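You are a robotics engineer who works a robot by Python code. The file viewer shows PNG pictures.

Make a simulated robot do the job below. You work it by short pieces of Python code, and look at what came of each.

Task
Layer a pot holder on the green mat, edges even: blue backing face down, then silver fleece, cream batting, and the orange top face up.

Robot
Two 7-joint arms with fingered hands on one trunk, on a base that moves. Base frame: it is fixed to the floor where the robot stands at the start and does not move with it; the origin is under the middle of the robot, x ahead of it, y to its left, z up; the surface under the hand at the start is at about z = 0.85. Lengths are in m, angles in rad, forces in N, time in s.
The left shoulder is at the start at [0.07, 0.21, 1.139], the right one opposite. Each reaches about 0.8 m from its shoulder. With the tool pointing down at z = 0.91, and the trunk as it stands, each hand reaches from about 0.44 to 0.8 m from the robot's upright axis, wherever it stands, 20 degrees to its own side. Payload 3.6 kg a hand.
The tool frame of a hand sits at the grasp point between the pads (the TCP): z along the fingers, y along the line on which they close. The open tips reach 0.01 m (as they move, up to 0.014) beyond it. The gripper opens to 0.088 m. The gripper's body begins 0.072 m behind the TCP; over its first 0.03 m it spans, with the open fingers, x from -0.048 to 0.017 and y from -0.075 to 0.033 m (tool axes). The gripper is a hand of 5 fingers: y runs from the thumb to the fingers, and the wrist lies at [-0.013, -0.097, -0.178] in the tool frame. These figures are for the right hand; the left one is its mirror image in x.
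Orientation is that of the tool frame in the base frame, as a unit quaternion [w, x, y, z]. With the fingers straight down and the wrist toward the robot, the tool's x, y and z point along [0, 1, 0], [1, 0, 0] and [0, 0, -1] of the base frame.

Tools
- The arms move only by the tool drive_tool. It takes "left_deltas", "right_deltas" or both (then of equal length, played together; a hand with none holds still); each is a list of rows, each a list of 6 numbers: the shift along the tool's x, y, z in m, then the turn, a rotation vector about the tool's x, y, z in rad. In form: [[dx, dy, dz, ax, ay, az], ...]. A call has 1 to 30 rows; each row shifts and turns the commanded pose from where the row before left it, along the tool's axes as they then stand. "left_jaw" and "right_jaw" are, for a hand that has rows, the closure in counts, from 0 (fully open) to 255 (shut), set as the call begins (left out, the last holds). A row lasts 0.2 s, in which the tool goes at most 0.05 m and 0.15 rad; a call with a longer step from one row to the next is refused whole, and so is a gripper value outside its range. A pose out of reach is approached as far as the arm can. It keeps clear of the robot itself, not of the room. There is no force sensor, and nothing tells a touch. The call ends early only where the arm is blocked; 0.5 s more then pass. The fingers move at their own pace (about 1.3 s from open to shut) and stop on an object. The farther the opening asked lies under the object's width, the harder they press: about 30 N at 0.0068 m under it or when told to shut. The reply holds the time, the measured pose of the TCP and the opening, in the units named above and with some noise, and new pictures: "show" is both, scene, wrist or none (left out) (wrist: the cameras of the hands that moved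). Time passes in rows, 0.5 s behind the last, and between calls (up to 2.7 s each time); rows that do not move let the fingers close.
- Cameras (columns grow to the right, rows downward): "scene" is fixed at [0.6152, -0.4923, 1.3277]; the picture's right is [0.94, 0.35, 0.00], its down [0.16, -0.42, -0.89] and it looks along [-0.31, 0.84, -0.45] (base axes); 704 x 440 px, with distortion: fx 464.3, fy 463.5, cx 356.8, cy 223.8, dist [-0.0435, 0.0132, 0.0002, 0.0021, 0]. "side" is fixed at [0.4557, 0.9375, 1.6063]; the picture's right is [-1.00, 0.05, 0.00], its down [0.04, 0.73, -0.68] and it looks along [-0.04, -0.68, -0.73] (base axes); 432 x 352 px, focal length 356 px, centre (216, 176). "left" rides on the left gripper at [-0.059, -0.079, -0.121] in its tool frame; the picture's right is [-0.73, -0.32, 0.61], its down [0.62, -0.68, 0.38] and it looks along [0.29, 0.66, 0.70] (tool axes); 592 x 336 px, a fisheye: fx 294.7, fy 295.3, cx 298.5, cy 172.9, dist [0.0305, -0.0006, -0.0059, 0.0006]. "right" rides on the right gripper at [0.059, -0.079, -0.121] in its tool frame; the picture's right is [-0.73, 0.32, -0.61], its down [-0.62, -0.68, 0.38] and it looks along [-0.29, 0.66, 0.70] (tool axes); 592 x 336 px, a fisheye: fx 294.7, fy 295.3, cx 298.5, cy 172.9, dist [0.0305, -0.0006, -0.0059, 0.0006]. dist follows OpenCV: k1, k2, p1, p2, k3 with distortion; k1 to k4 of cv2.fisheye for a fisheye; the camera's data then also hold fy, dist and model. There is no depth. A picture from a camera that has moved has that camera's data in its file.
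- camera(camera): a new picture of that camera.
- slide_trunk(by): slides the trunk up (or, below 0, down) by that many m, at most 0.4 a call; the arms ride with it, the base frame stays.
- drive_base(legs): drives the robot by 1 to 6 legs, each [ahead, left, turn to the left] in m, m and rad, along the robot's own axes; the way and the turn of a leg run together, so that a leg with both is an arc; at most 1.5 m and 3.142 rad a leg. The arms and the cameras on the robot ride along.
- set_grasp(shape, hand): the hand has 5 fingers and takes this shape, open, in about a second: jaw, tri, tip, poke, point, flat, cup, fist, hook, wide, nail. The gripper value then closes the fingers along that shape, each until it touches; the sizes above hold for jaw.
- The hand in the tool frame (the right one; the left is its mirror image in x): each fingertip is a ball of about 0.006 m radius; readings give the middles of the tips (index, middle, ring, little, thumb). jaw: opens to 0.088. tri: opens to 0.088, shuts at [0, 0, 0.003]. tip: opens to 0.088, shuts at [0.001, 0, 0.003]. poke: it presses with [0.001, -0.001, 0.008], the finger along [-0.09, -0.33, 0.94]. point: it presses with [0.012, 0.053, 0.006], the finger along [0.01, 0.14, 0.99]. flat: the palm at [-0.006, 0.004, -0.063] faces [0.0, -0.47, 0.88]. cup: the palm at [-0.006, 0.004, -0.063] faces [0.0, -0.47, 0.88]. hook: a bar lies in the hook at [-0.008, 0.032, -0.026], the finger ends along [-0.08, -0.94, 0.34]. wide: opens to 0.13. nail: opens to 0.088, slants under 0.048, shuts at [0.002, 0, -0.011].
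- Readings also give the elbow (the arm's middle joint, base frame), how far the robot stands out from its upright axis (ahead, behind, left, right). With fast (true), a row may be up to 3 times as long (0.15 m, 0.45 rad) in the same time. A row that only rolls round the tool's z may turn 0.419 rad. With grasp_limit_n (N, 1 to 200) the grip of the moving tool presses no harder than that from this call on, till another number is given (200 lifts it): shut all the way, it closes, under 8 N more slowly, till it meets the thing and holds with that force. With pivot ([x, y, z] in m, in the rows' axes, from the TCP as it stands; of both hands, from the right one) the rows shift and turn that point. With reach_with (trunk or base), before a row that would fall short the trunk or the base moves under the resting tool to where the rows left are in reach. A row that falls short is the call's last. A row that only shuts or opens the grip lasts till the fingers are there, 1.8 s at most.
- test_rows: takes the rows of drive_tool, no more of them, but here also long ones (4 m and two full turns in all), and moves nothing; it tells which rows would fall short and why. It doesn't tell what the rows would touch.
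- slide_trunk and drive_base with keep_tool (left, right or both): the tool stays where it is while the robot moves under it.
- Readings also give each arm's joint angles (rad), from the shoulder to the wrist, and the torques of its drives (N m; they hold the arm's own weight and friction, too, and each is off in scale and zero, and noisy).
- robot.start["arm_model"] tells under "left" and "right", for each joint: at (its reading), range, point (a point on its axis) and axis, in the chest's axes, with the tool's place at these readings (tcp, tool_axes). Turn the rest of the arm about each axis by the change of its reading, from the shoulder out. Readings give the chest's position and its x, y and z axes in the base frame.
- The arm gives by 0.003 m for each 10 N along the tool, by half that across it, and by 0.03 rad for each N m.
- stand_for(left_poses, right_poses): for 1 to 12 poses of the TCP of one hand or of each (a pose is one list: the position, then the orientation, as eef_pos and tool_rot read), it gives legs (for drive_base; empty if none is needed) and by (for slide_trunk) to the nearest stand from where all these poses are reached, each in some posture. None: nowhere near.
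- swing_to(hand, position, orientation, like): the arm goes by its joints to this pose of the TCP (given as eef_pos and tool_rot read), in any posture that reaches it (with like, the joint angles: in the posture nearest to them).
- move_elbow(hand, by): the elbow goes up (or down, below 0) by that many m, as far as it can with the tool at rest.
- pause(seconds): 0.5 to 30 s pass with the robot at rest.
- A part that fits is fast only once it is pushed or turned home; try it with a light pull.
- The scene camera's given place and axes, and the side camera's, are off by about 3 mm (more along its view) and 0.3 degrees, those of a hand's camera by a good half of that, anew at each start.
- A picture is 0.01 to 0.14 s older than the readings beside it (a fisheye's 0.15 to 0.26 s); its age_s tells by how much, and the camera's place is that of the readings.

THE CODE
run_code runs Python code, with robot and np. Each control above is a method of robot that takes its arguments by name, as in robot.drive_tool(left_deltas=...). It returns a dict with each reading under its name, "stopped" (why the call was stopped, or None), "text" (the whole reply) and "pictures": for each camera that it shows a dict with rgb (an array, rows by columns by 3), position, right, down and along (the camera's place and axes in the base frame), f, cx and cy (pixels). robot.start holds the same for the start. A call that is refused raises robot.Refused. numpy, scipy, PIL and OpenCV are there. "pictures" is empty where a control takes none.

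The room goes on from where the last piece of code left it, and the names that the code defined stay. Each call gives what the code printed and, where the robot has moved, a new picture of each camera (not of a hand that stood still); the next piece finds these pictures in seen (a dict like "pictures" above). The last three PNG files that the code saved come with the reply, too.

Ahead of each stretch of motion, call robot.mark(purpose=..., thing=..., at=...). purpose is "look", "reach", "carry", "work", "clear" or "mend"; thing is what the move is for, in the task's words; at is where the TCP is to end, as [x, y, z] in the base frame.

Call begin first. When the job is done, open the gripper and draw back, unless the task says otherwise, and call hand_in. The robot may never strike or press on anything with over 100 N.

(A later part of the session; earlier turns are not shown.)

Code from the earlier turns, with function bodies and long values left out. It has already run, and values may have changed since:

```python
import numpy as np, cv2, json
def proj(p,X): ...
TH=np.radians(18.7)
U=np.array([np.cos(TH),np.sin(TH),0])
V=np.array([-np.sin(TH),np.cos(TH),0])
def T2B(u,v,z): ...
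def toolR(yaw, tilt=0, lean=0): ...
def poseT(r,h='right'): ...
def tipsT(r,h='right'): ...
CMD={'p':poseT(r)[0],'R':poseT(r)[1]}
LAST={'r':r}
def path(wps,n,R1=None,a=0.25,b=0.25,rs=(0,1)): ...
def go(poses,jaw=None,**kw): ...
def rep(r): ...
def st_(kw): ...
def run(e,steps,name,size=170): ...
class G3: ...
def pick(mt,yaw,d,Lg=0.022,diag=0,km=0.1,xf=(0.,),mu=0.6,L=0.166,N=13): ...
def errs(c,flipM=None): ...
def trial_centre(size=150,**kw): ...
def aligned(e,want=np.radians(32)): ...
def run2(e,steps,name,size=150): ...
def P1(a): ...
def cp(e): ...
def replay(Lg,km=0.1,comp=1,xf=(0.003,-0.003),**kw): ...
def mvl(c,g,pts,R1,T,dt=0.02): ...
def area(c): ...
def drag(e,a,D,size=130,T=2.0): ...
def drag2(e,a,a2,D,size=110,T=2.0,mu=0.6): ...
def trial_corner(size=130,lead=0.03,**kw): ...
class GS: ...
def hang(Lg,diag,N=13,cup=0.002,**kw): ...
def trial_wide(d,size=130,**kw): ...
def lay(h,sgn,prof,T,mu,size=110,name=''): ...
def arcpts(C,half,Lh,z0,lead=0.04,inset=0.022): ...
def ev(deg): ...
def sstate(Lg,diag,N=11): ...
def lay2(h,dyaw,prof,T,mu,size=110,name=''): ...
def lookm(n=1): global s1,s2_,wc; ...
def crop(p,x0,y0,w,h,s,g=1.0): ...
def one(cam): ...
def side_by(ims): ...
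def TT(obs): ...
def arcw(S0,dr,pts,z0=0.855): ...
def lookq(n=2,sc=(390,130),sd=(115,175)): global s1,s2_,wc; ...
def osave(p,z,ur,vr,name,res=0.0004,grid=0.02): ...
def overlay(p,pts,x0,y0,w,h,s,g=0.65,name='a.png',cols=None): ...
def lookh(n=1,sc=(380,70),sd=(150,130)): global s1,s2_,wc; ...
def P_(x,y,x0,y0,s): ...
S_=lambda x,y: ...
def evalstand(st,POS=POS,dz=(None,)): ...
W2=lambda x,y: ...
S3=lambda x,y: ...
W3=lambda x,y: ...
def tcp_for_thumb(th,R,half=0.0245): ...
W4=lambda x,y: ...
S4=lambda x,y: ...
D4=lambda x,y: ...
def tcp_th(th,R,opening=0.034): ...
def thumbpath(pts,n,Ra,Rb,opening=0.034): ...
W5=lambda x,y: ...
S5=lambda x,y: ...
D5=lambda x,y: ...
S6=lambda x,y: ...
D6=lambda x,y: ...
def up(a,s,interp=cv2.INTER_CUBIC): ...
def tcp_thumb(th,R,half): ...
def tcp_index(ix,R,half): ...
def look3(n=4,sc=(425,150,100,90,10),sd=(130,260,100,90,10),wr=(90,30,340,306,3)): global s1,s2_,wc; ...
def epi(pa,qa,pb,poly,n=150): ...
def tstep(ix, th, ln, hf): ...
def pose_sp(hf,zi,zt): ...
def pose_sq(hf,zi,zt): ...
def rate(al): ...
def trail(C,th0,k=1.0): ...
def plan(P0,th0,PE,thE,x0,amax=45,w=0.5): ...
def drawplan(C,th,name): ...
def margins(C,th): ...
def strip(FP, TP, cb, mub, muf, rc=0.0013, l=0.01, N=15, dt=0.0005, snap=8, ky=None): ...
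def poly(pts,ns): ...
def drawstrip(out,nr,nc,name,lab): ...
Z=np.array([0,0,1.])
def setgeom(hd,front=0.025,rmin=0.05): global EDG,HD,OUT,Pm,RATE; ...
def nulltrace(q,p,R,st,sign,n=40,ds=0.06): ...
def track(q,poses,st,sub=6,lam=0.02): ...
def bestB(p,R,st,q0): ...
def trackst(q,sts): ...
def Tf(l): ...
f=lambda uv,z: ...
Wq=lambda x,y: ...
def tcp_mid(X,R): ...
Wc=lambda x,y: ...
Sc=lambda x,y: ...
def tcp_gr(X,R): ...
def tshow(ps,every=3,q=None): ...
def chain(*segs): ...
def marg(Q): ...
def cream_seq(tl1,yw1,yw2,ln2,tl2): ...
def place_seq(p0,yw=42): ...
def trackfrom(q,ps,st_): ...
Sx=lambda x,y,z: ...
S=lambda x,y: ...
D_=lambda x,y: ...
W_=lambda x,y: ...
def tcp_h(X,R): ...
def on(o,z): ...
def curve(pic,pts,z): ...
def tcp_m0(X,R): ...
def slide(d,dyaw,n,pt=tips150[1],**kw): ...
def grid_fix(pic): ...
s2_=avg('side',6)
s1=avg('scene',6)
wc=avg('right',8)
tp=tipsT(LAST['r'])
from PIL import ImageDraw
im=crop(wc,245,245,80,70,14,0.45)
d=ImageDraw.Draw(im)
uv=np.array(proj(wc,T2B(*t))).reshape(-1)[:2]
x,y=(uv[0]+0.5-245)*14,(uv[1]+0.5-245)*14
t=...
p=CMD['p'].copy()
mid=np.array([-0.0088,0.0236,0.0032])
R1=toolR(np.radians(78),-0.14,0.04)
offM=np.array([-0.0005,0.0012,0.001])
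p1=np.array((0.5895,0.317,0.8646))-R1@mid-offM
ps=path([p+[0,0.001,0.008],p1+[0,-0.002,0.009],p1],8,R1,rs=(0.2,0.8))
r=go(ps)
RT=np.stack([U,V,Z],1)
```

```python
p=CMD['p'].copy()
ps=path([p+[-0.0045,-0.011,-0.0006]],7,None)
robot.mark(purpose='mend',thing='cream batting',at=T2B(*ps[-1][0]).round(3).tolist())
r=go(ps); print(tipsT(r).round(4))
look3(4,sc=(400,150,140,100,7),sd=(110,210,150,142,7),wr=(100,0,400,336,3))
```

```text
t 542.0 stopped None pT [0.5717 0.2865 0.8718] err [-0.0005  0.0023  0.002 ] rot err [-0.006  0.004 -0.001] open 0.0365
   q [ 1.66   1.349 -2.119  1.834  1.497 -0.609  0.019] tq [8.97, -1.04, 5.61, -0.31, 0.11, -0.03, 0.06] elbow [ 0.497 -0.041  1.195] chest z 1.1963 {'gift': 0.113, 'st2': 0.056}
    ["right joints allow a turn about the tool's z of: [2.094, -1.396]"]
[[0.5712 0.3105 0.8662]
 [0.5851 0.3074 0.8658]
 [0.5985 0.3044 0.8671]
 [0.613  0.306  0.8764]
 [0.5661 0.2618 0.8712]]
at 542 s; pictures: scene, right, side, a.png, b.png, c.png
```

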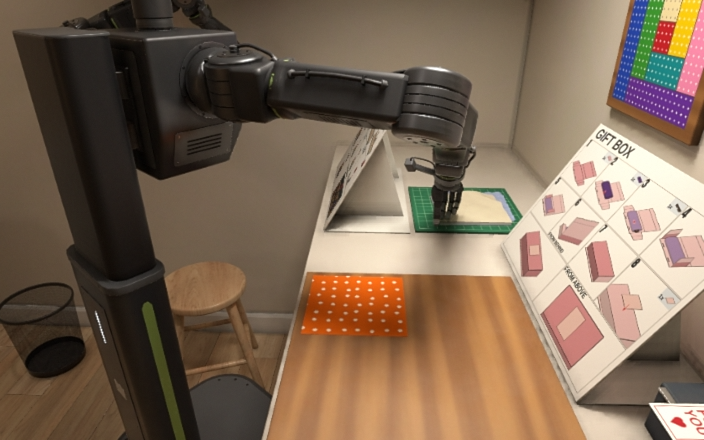

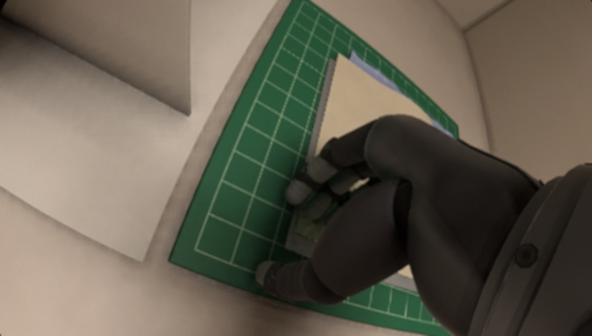

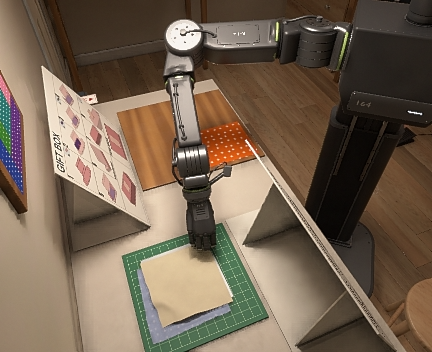

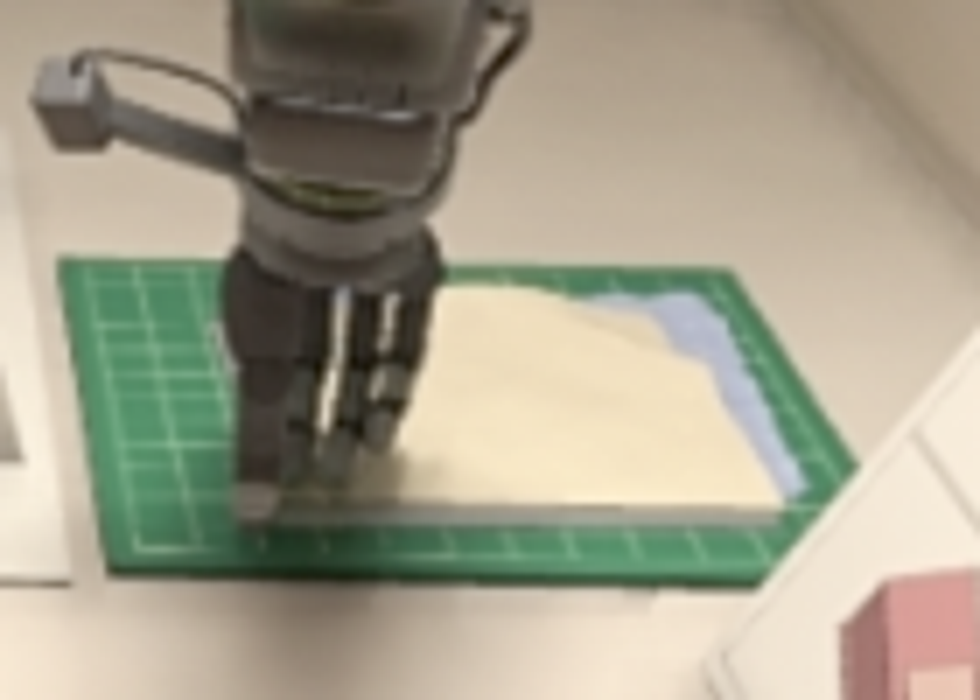

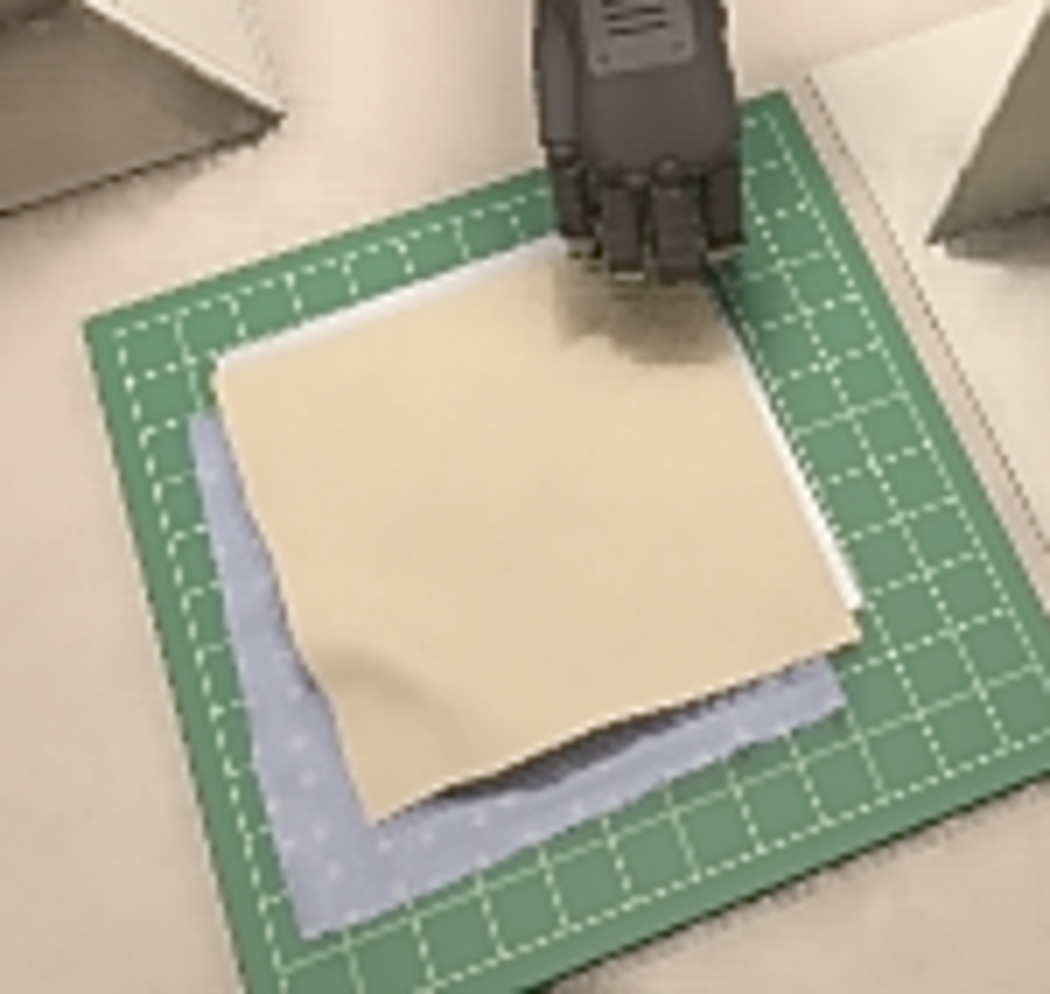

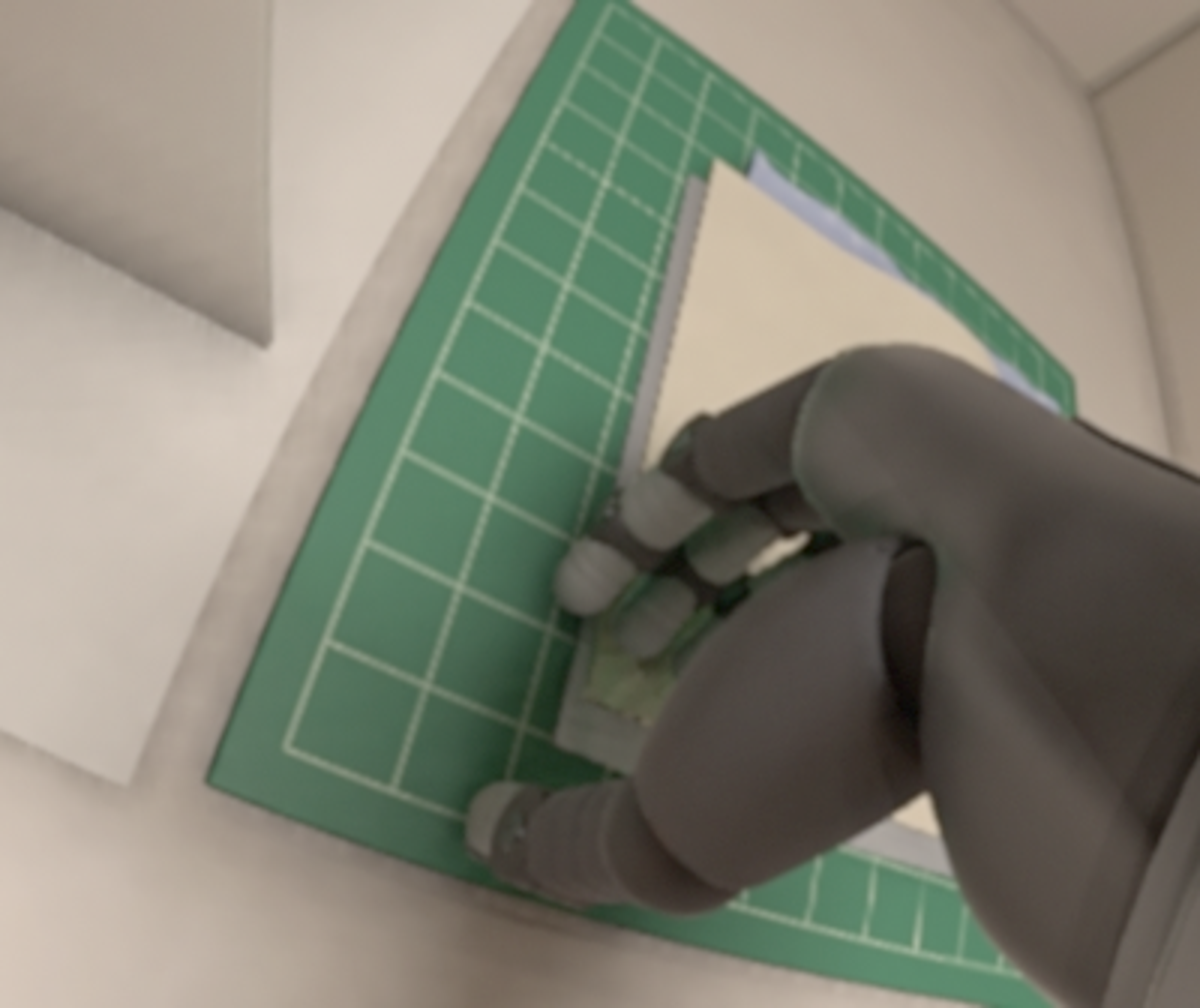

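```python
W2=lambda x,y:(wc,P_(x,y,100,0,3))
print('side cream A',on(D_(862,637),0.861),'C',on(D_(211,370),0.860),'B',on(D_(373,822),0.860),'silver A',on(D_(864,603),0.858),'C',on(D_(217,355),0.858))
print('wrist cream A',on(W2(714,156),0.861),'D',on(W2(583,695),0.860),'silver A',on(W2(690,176),0.858),'D',on(W2(556,742),0.857))
```

```text
side cream A [0.5786 0.4547 0.861 ] C [0.743  0.2898 0.86  ] B [0.7338 0.4522 0.86  ] silver A [0.573  0.4438 0.858 ] C [0.7398 0.2839 0.858 ]
wrist cream A [0.5794 0.4531 0.861 ] D [0.5816 0.2883 0.86  ] silver A [0.575  0.4417 0.858 ] D [0.5802 0.2785 0.857 ]
at 542 s; pictures: none, as the robot has not moved
```

```python
p=CMD['p'].copy()
ps=path([p+[-0.0035,-0.0135,-0.0003]],8,None)
robot.mark(purpose='mend',thing='cream batting',at=T2B(*ps[-1][0]).round(3).tolist())
r=go(ps); print(tipsT(r).round(4))
look3(4,sc=(400,150,140,100,7),sd=(110,210,150,142,7),wr=(100,0,400,336,3))
osave(s2_,0.859,(0.55,0.79),(0.255,0.495),'a.png',0.00025,0.02)
```

```text
t 544.1 stopped None pT [0.5683 0.2736 0.872 ] err [-0.0004  0.0029  0.0025] rot err [-0.008 -0.    -0.   ] open 0.0358
   q [ 1.658  1.395 -2.115  1.866  1.487 -0.614  0.003] tq [6.16, 0.23, 3.71, -0.55, -0.06, -0.29, 0.04] elbow [ 0.494 -0.056  1.189] chest z 1.1966 {'gift': 0.108, 'st2': 0.056}
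    ["right joints allow a turn about the tool's z of: [2.094, -1.571]"]
[[0.5678 0.2976 0.8664]
 [0.5817 0.2954 0.8638]
 [0.5951 0.2916 0.8674]
 [0.6096 0.2932 0.8768]
 [0.5627 0.249  0.8713]]
at 544 s; pictures: scene, right, side, b.png, c.png, a.png
```

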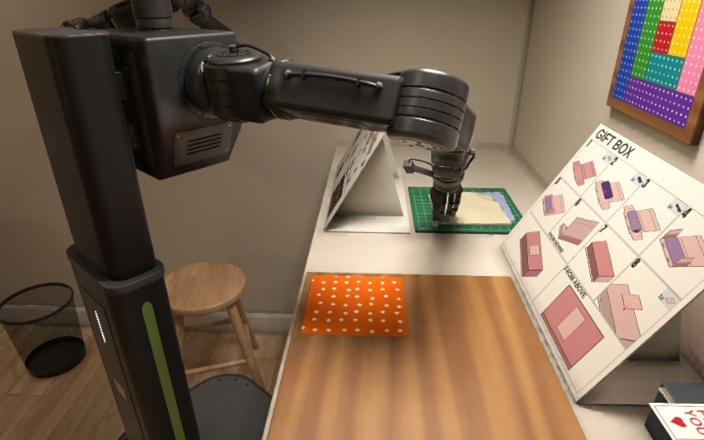

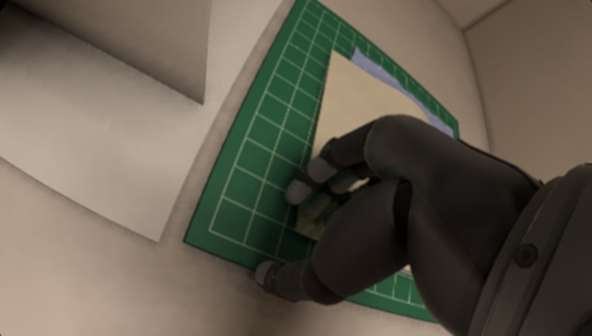

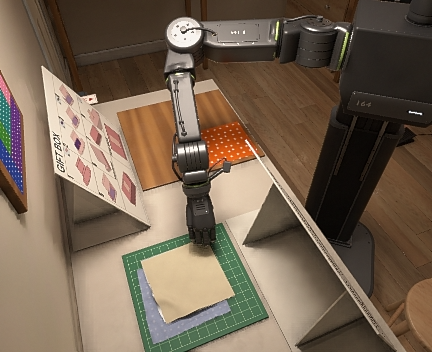

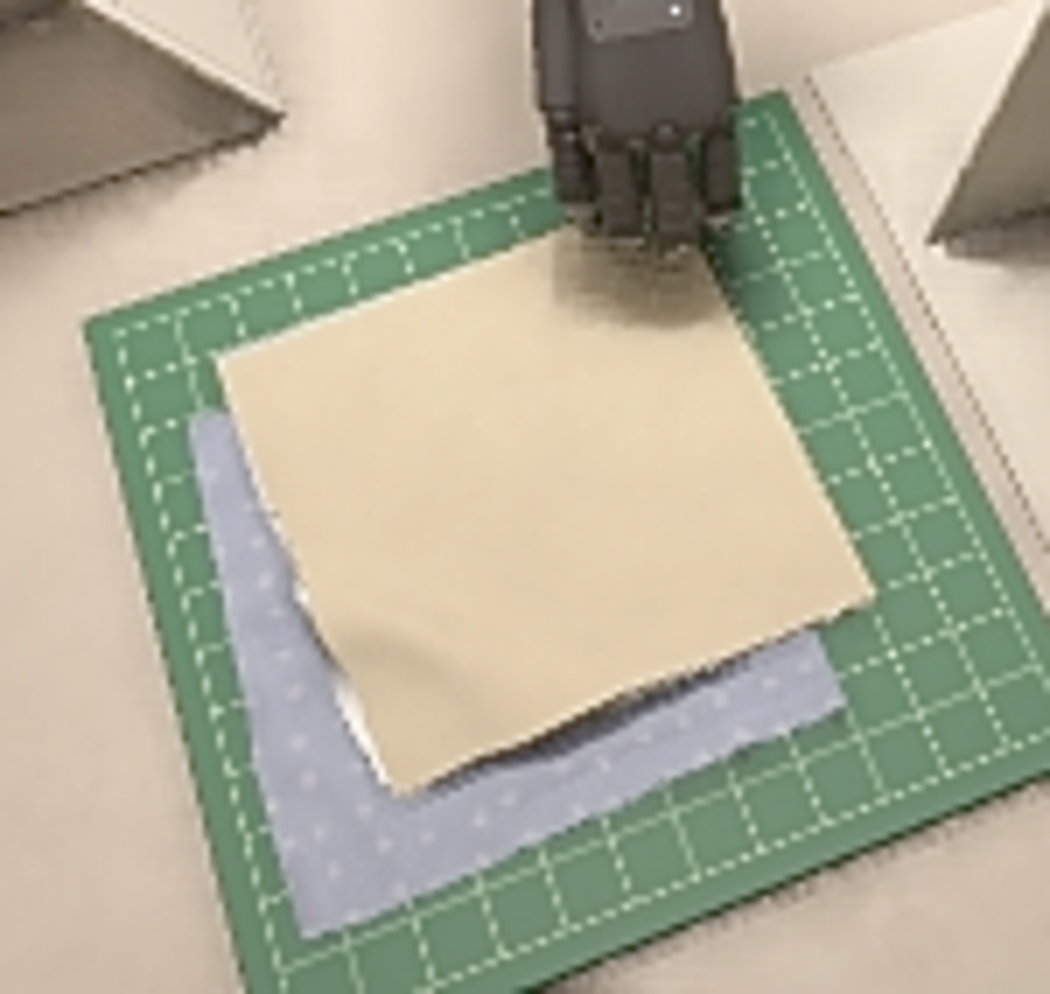

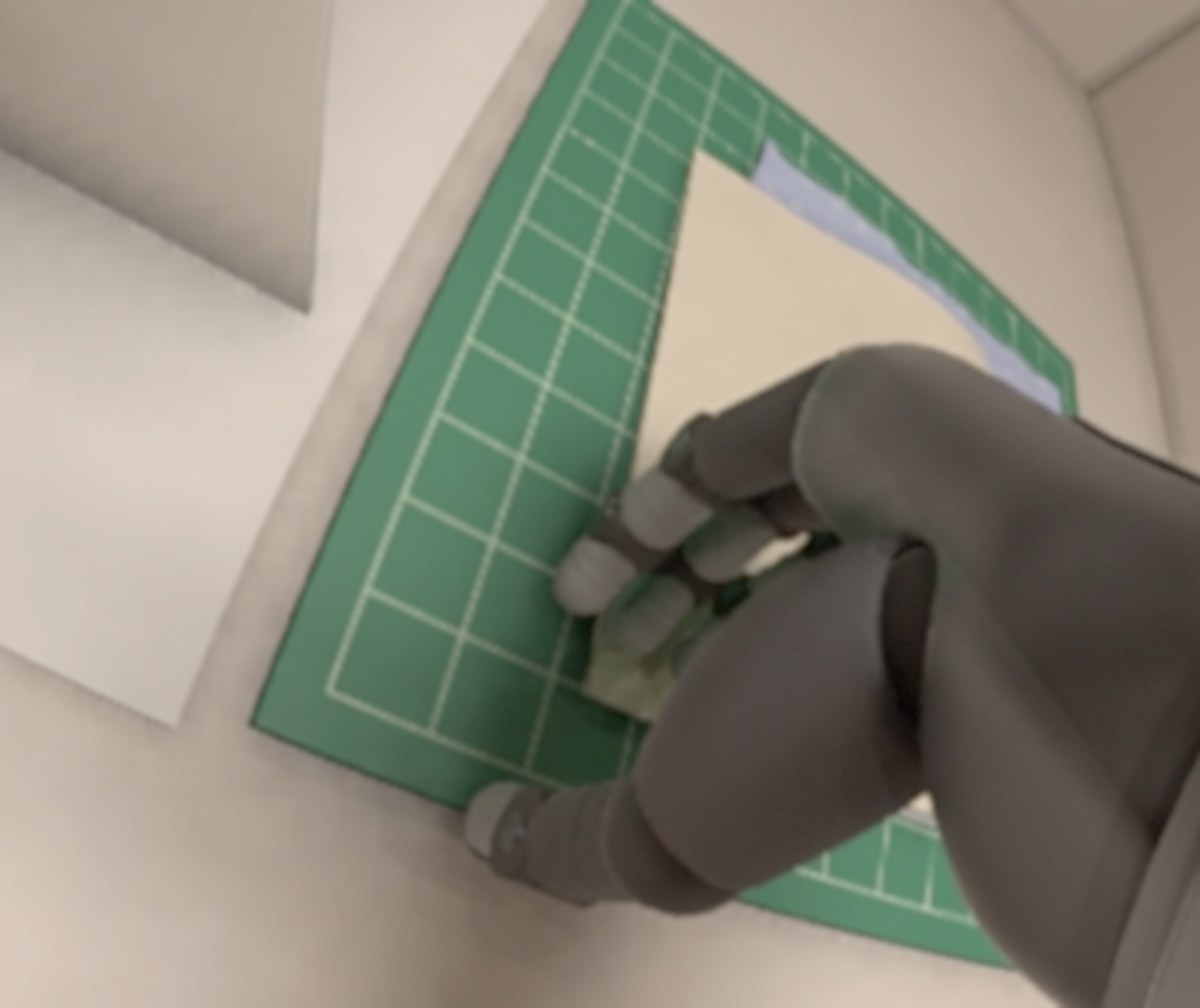

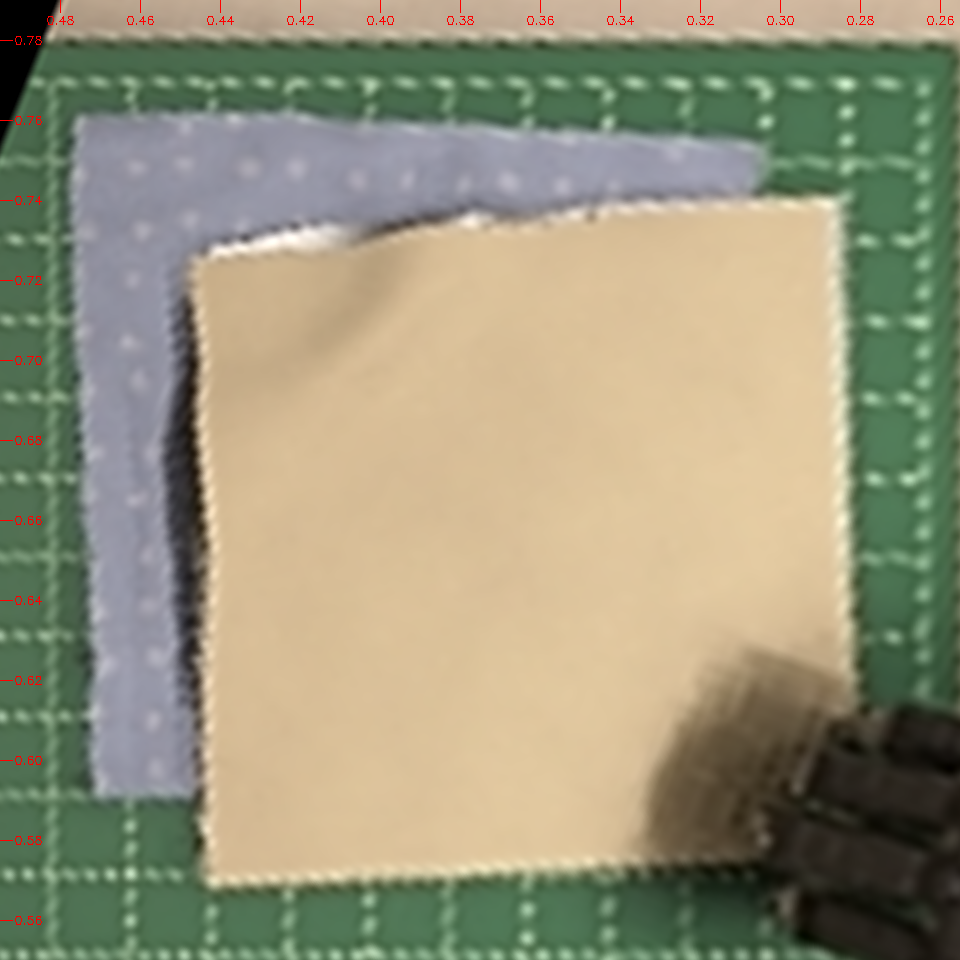

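```python
p=CMD['p'].copy()
offM=np.array([-0.0008,0.0015,0.001])
R1=toolR(np.radians(50),-0.13,0.11)
p1=np.array((0.692,0.4265,0.8638))-R1@mid-offM
ps=path([p+[0,0,0.014],(p+p1)/2+[0,0,0.03],p1+[-0.001,-0.001,0.02],p1],18,R1,rs=(0.12,0.8),a=0.25,b=0.4)
Q=tshow(ps,4)
ps2=chain(([p+[0,0,0.014],(p+p1)/2+[0,0,0.03],p1+[-0.001,-0.001,0.02],p1],18,R1,dict(rs=(0.12,0.8))),([p1+[0.022,0.027,0]],3,toolR(np.radians(48),-0.13,0.11),{}))
Q=tshow(ps2,21)
robot.mark(purpose='mend',thing='cream batting and silver fleece',at=T2B(*p1).round(3).tolist())
r=go(ps); print(tipsT(r).round(4))
look3(4,sc=(400,150,140,100,7),sd=(110,210,150,142,7),wr=(0,0,400,336,3))
```

```text
[0.577 0.282 0.892] [ 1.7   1.38 -2.08  1.85  1.52 -0.68  0.01] m0.48 g0.116 s0.048
[0.618 0.338 0.9  ] [ 1.69  1.19 -2.06  1.65  1.51 -0.66  0.3 ] m0.50 g0.127 s0.060
[0.657 0.394 0.896] [ 1.63  0.98 -2.04  1.38  1.53 -0.65  0.52] m0.52 g0.146 s0.074
[0.672 0.413 0.875] [ 1.55  0.88 -2.01  1.21  1.62 -0.61  0.43] m0.55 g0.138 s0.068
[0.672 0.413 0.87 ] [ 1.54  0.87 -2.01  1.2   1.62 -0.6   0.42] m0.55 g0.136 s0.067
[0.694 0.44  0.87 ] [ 1.49  0.75 -1.95  0.97  1.73 -0.64  0.31] m0.61 g0.141 s0.043
[0.694 0.44  0.87 ] [ 1.49  0.75 -1.95  0.97  1.73 -0.64  0.31] m0.61 g0.141 s0.043
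t 548.1 stopped None pT [0.6703 0.4154 0.872 ] err [-0.0014  0.0025  0.002 ] rot err [-0.003  0.001 -0.002] open 0.0359
   q [ 1.555  0.876 -2.026  1.208  1.627 -0.609  0.421] tq [13.8, -0.17, 4.8, -1.25, -0.09, 0.04, 0.07] elbow [0.523 0.102 1.181] chest z 1.1952 {'gift': 0.137, 'st2': 0.067}
    ["right joints allow a turn about the tool's z of: [1.571, -0.873]"]
[[0.681  0.437  0.8669]
 [0.6919 0.4269 0.8653]
 [0.7021 0.4187 0.866 ]
 [0.716  0.4128 0.8743]
 [0.6535 0.3964 0.8712]]
at 548 s; pictures: scene, right, side, a.png, b.png, c.png
```

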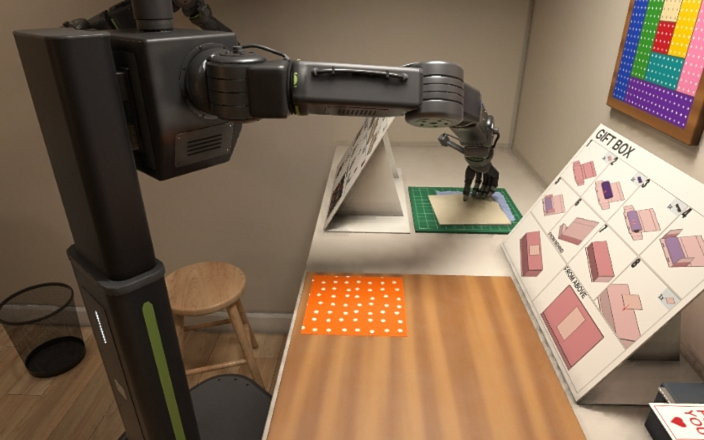

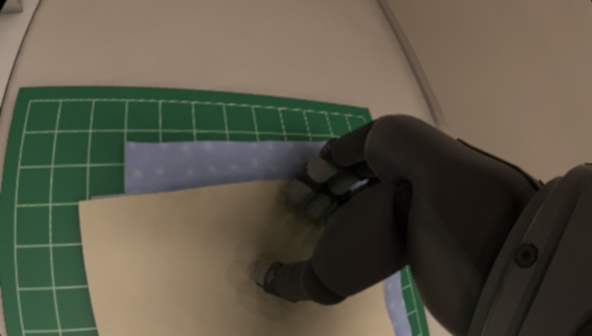

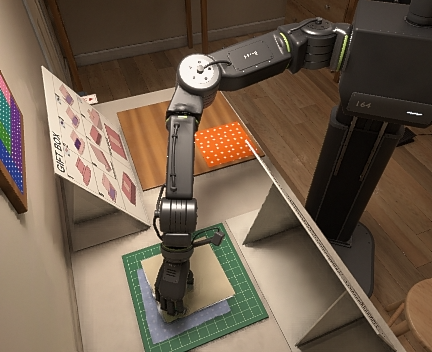

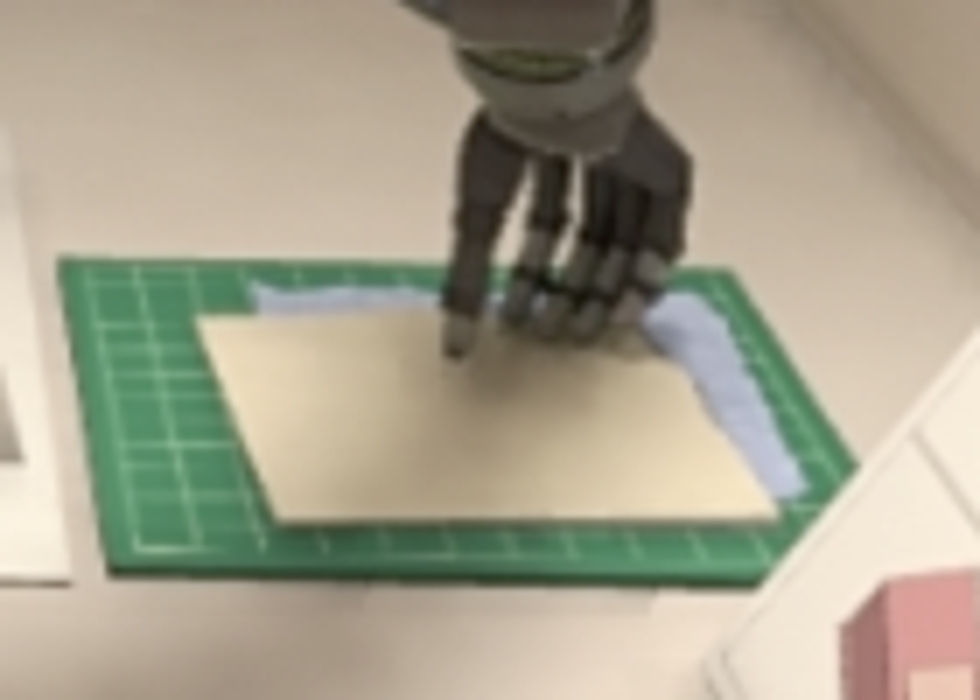

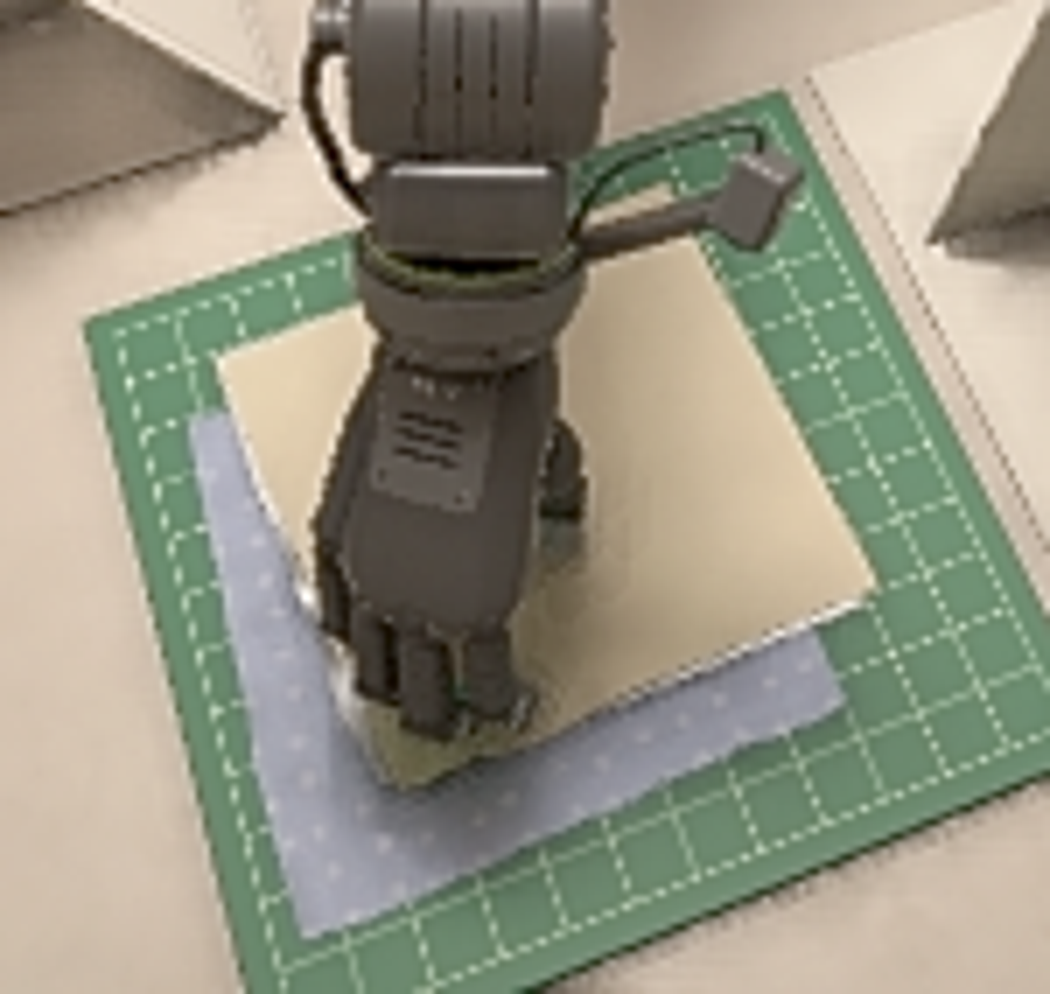

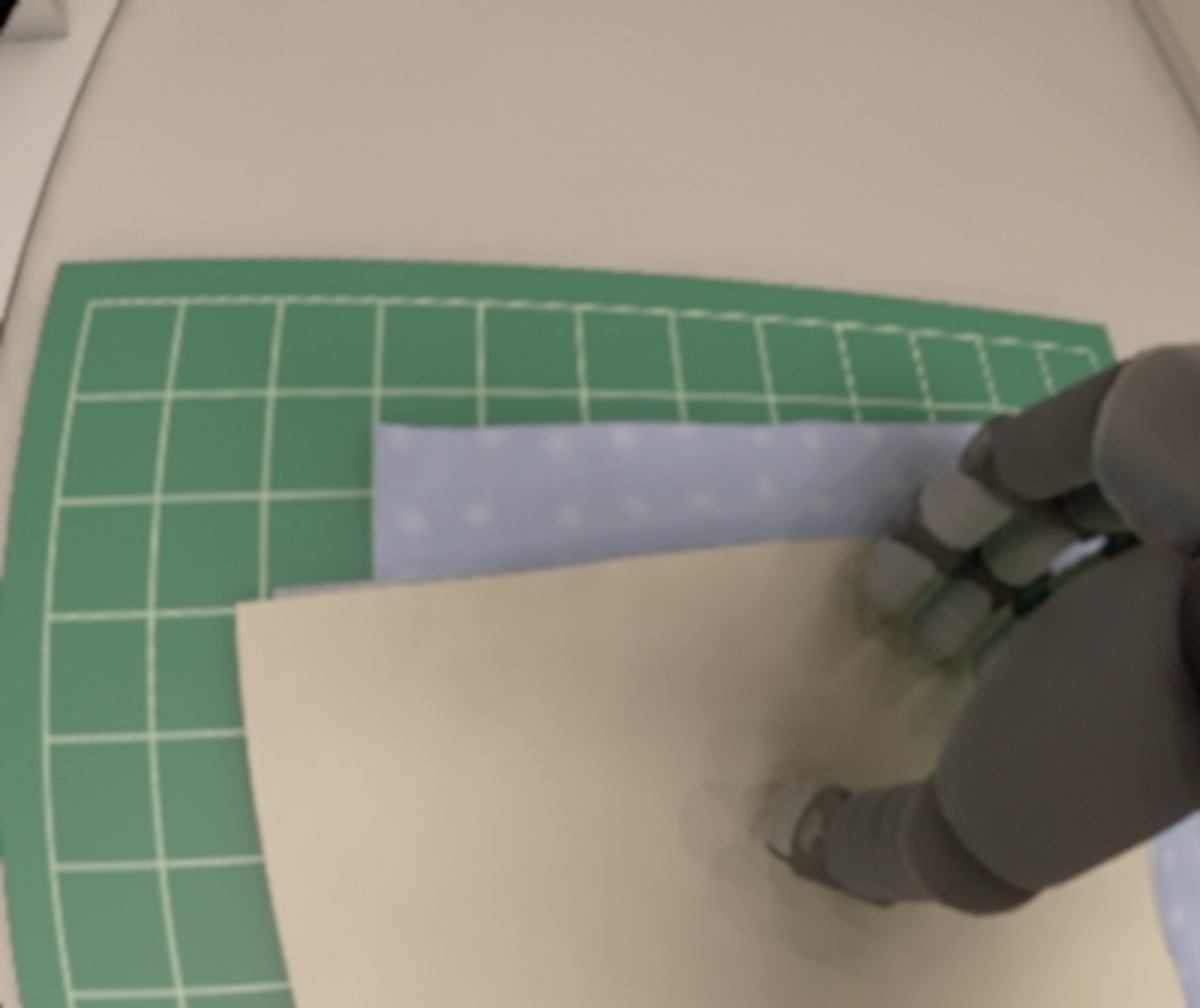

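```python
p=CMD['p'].copy(); R=CMD['R']
ps=[(p+[0,0,-0.0007],R)]
sv=dict(CMD); CMD['p']=p+[0,0,-0.0007]
ps+=slide((0.0162,0.0205,-0.0003),-1.4,1)
CMD.update(sv)
robot.mark(purpose='mend',thing='cream batting and silver fleece',at=T2B(*ps[-1][0]).round(3).tolist())
r=go(ps); print(tipsT(r).round(4))
look3(4,sc=(400,150,140,100,7),sd=(110,210,150,142,7),wr=(0,0,400,336,3))
```

```text
t 549.1 stopped None pT [0.6869 0.4362 0.8724] err [-0.0007  0.0023  0.0034] rot err [-0.002 -0.003  0.001] open 0.035
   q [ 1.511  0.787 -1.979  1.052  1.691 -0.635  0.358] tq [15.88, -0.23, 4.76, -1.49, -0.14, 0.37, 0.1] elbow [0.515 0.128 1.168] chest z 1.1951 {'gift': 0.141, 'st2': 0.051}
    ["right joints allow a turn about the tool's z of: [1.396, -0.698]"]
[[0.6982 0.4575 0.8673]
 [0.7082 0.4454 0.8654]
 [0.7188 0.4386 0.8664]
 [0.7325 0.4323 0.8748]
 [0.6697 0.4177 0.8717]]
at 549 s; pictures: scene, right, side, a.png, b.png, c.png
```

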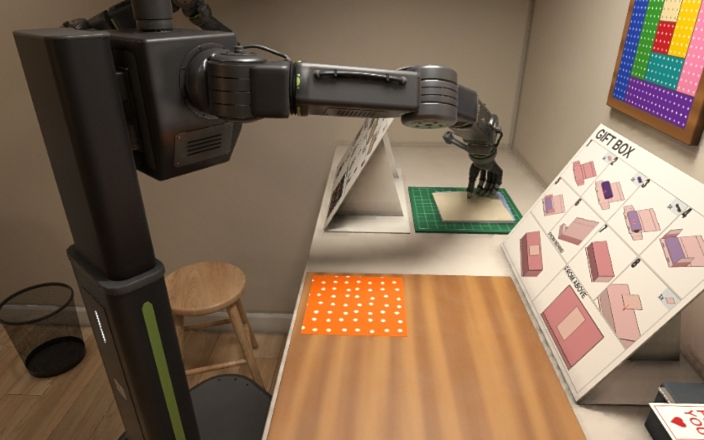

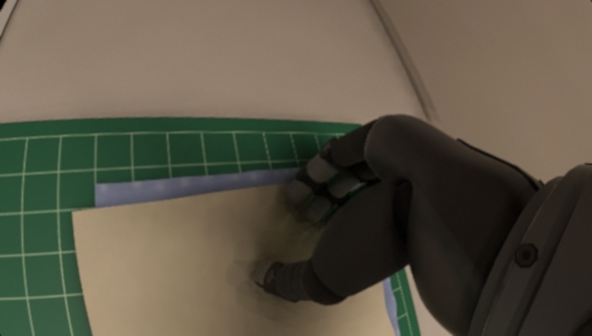

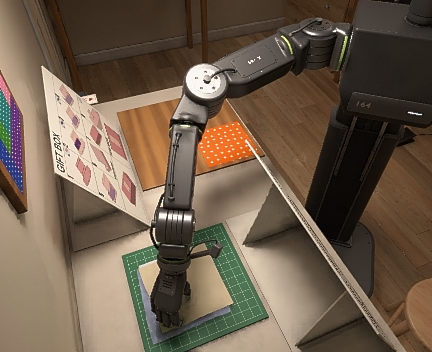

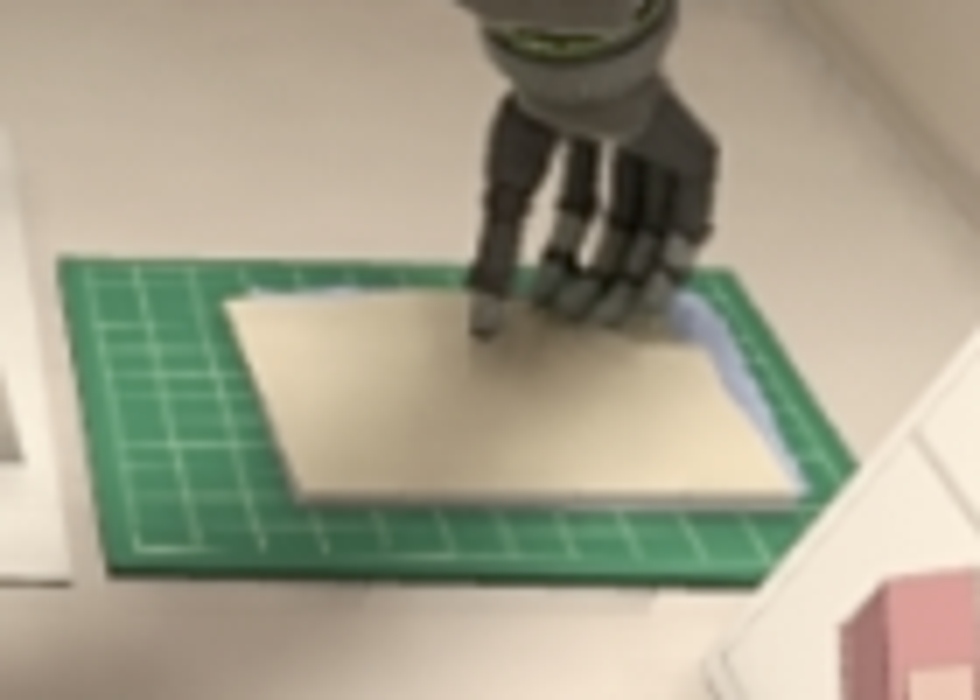

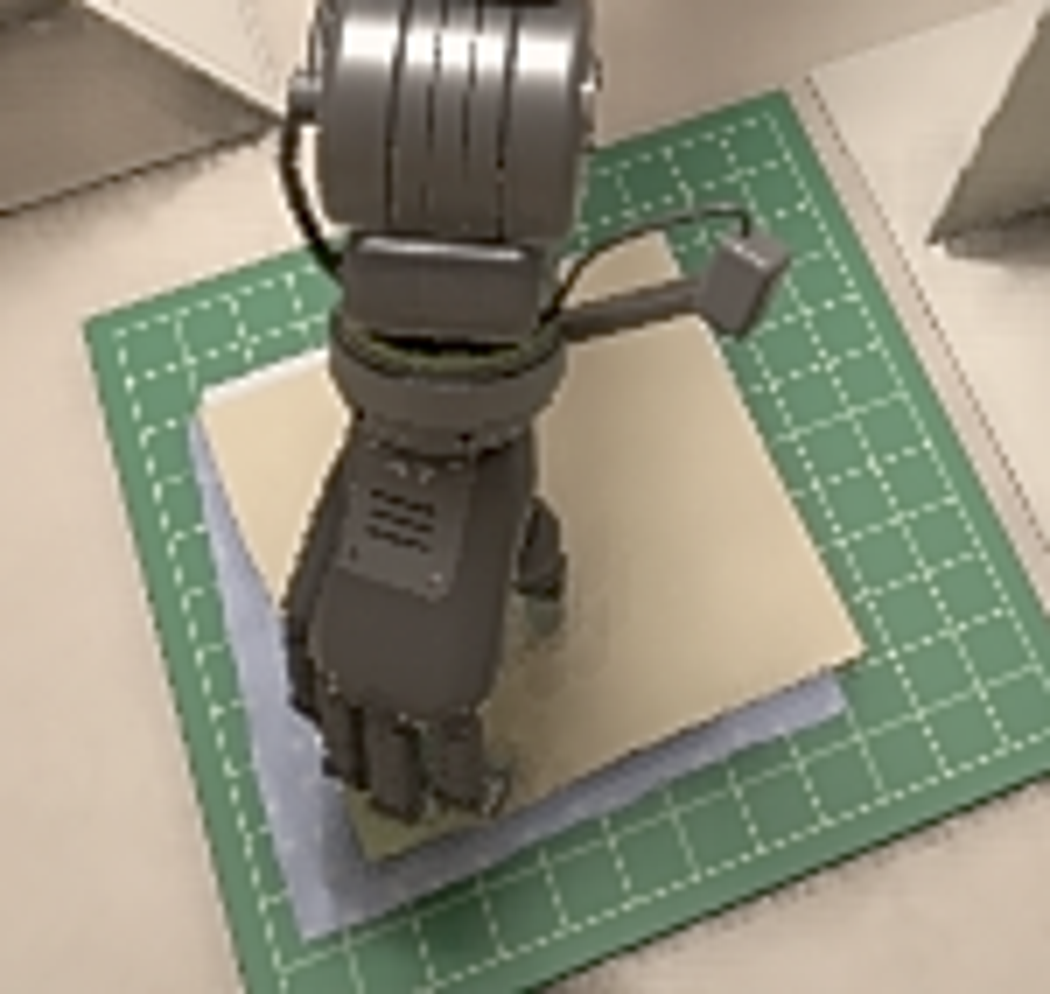

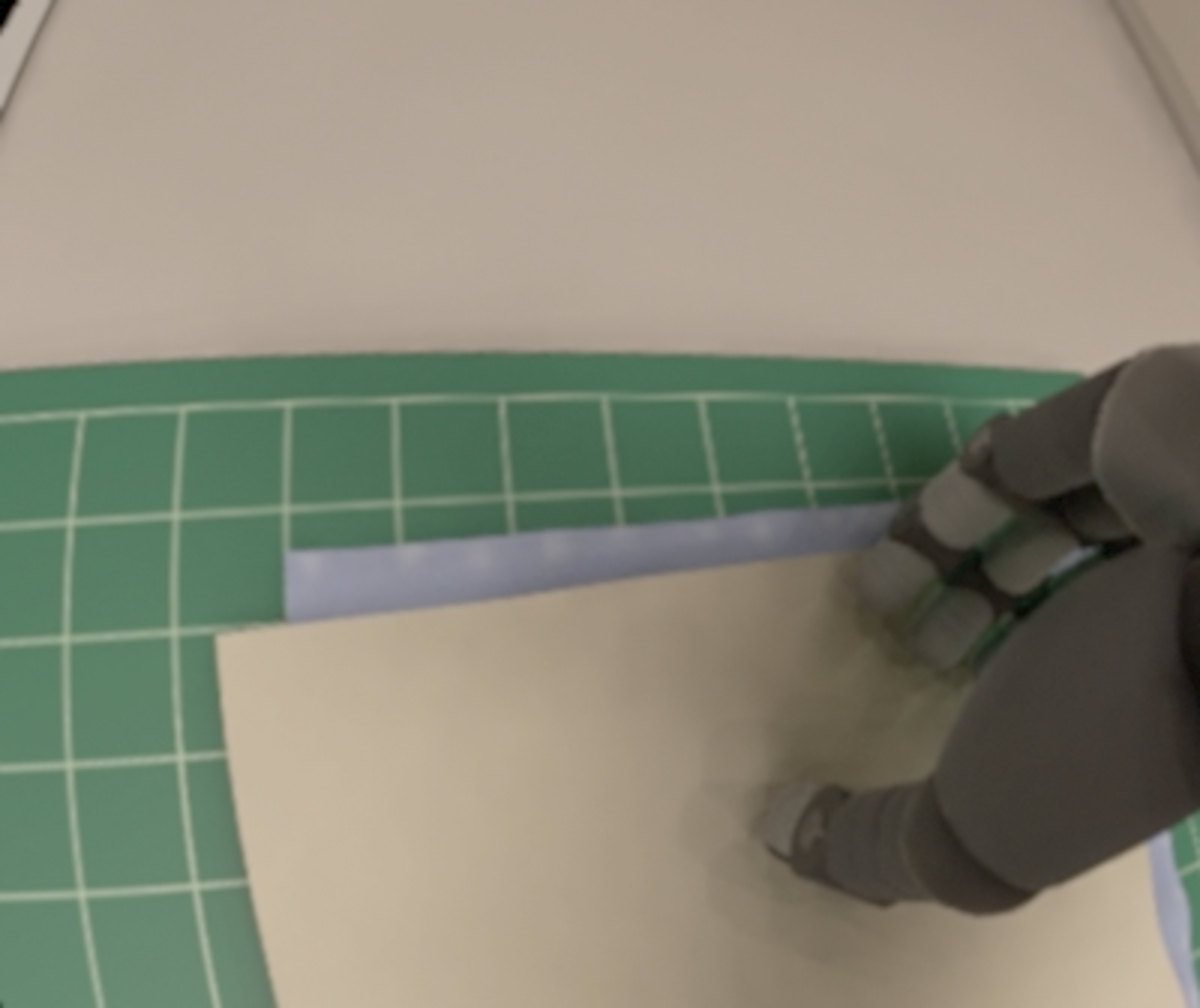

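```python
print('wrist cream A',on(W_(216,634),0.861),'blue A',on(W_(286,550),0.855))
print('side cream A',on(D_(866,650),0.861),'D',on(D_(660,232),0.861),'C',on(D_(196,404),0.861),'silver C',on(D_(197,388),0.858),'B',on(D_(368,860),0.862))
print('scene cream D',on(S(297,492),0.861),'silver D',on(S(300,503),0.858),'cream C',on(S(806,494),0.861),'silver C',on(S(802,506),0.858))
osave(s2_,0.859,(0.55,0.79),(0.255,0.495),'a.png',0.00025,0.02); osave(s1,0.859,(0.55,0.79),(0.255,0.495),'b.png',0.00025,0.02)
```

```text
wrist cream A [0.5803 0.457  0.861 ] blue A [0.5916 0.4722 0.855 ]
side cream A [0.5791 0.459  0.861 ] D [0.5857 0.296  0.861 ] C [0.7505 0.3008 0.861 ] silver C [0.7489 0.2934 0.858 ] B [0.7381 0.4628 0.862 ]
scene cream D [0.5886 0.2952 0.861 ] silver D [0.5896 0.2931 0.858 ] cream C [0.7553 0.2992 0.861 ] silver C [0.7536 0.2963 0.858 ]
at 549 s; pictures: a.png, b.png
```

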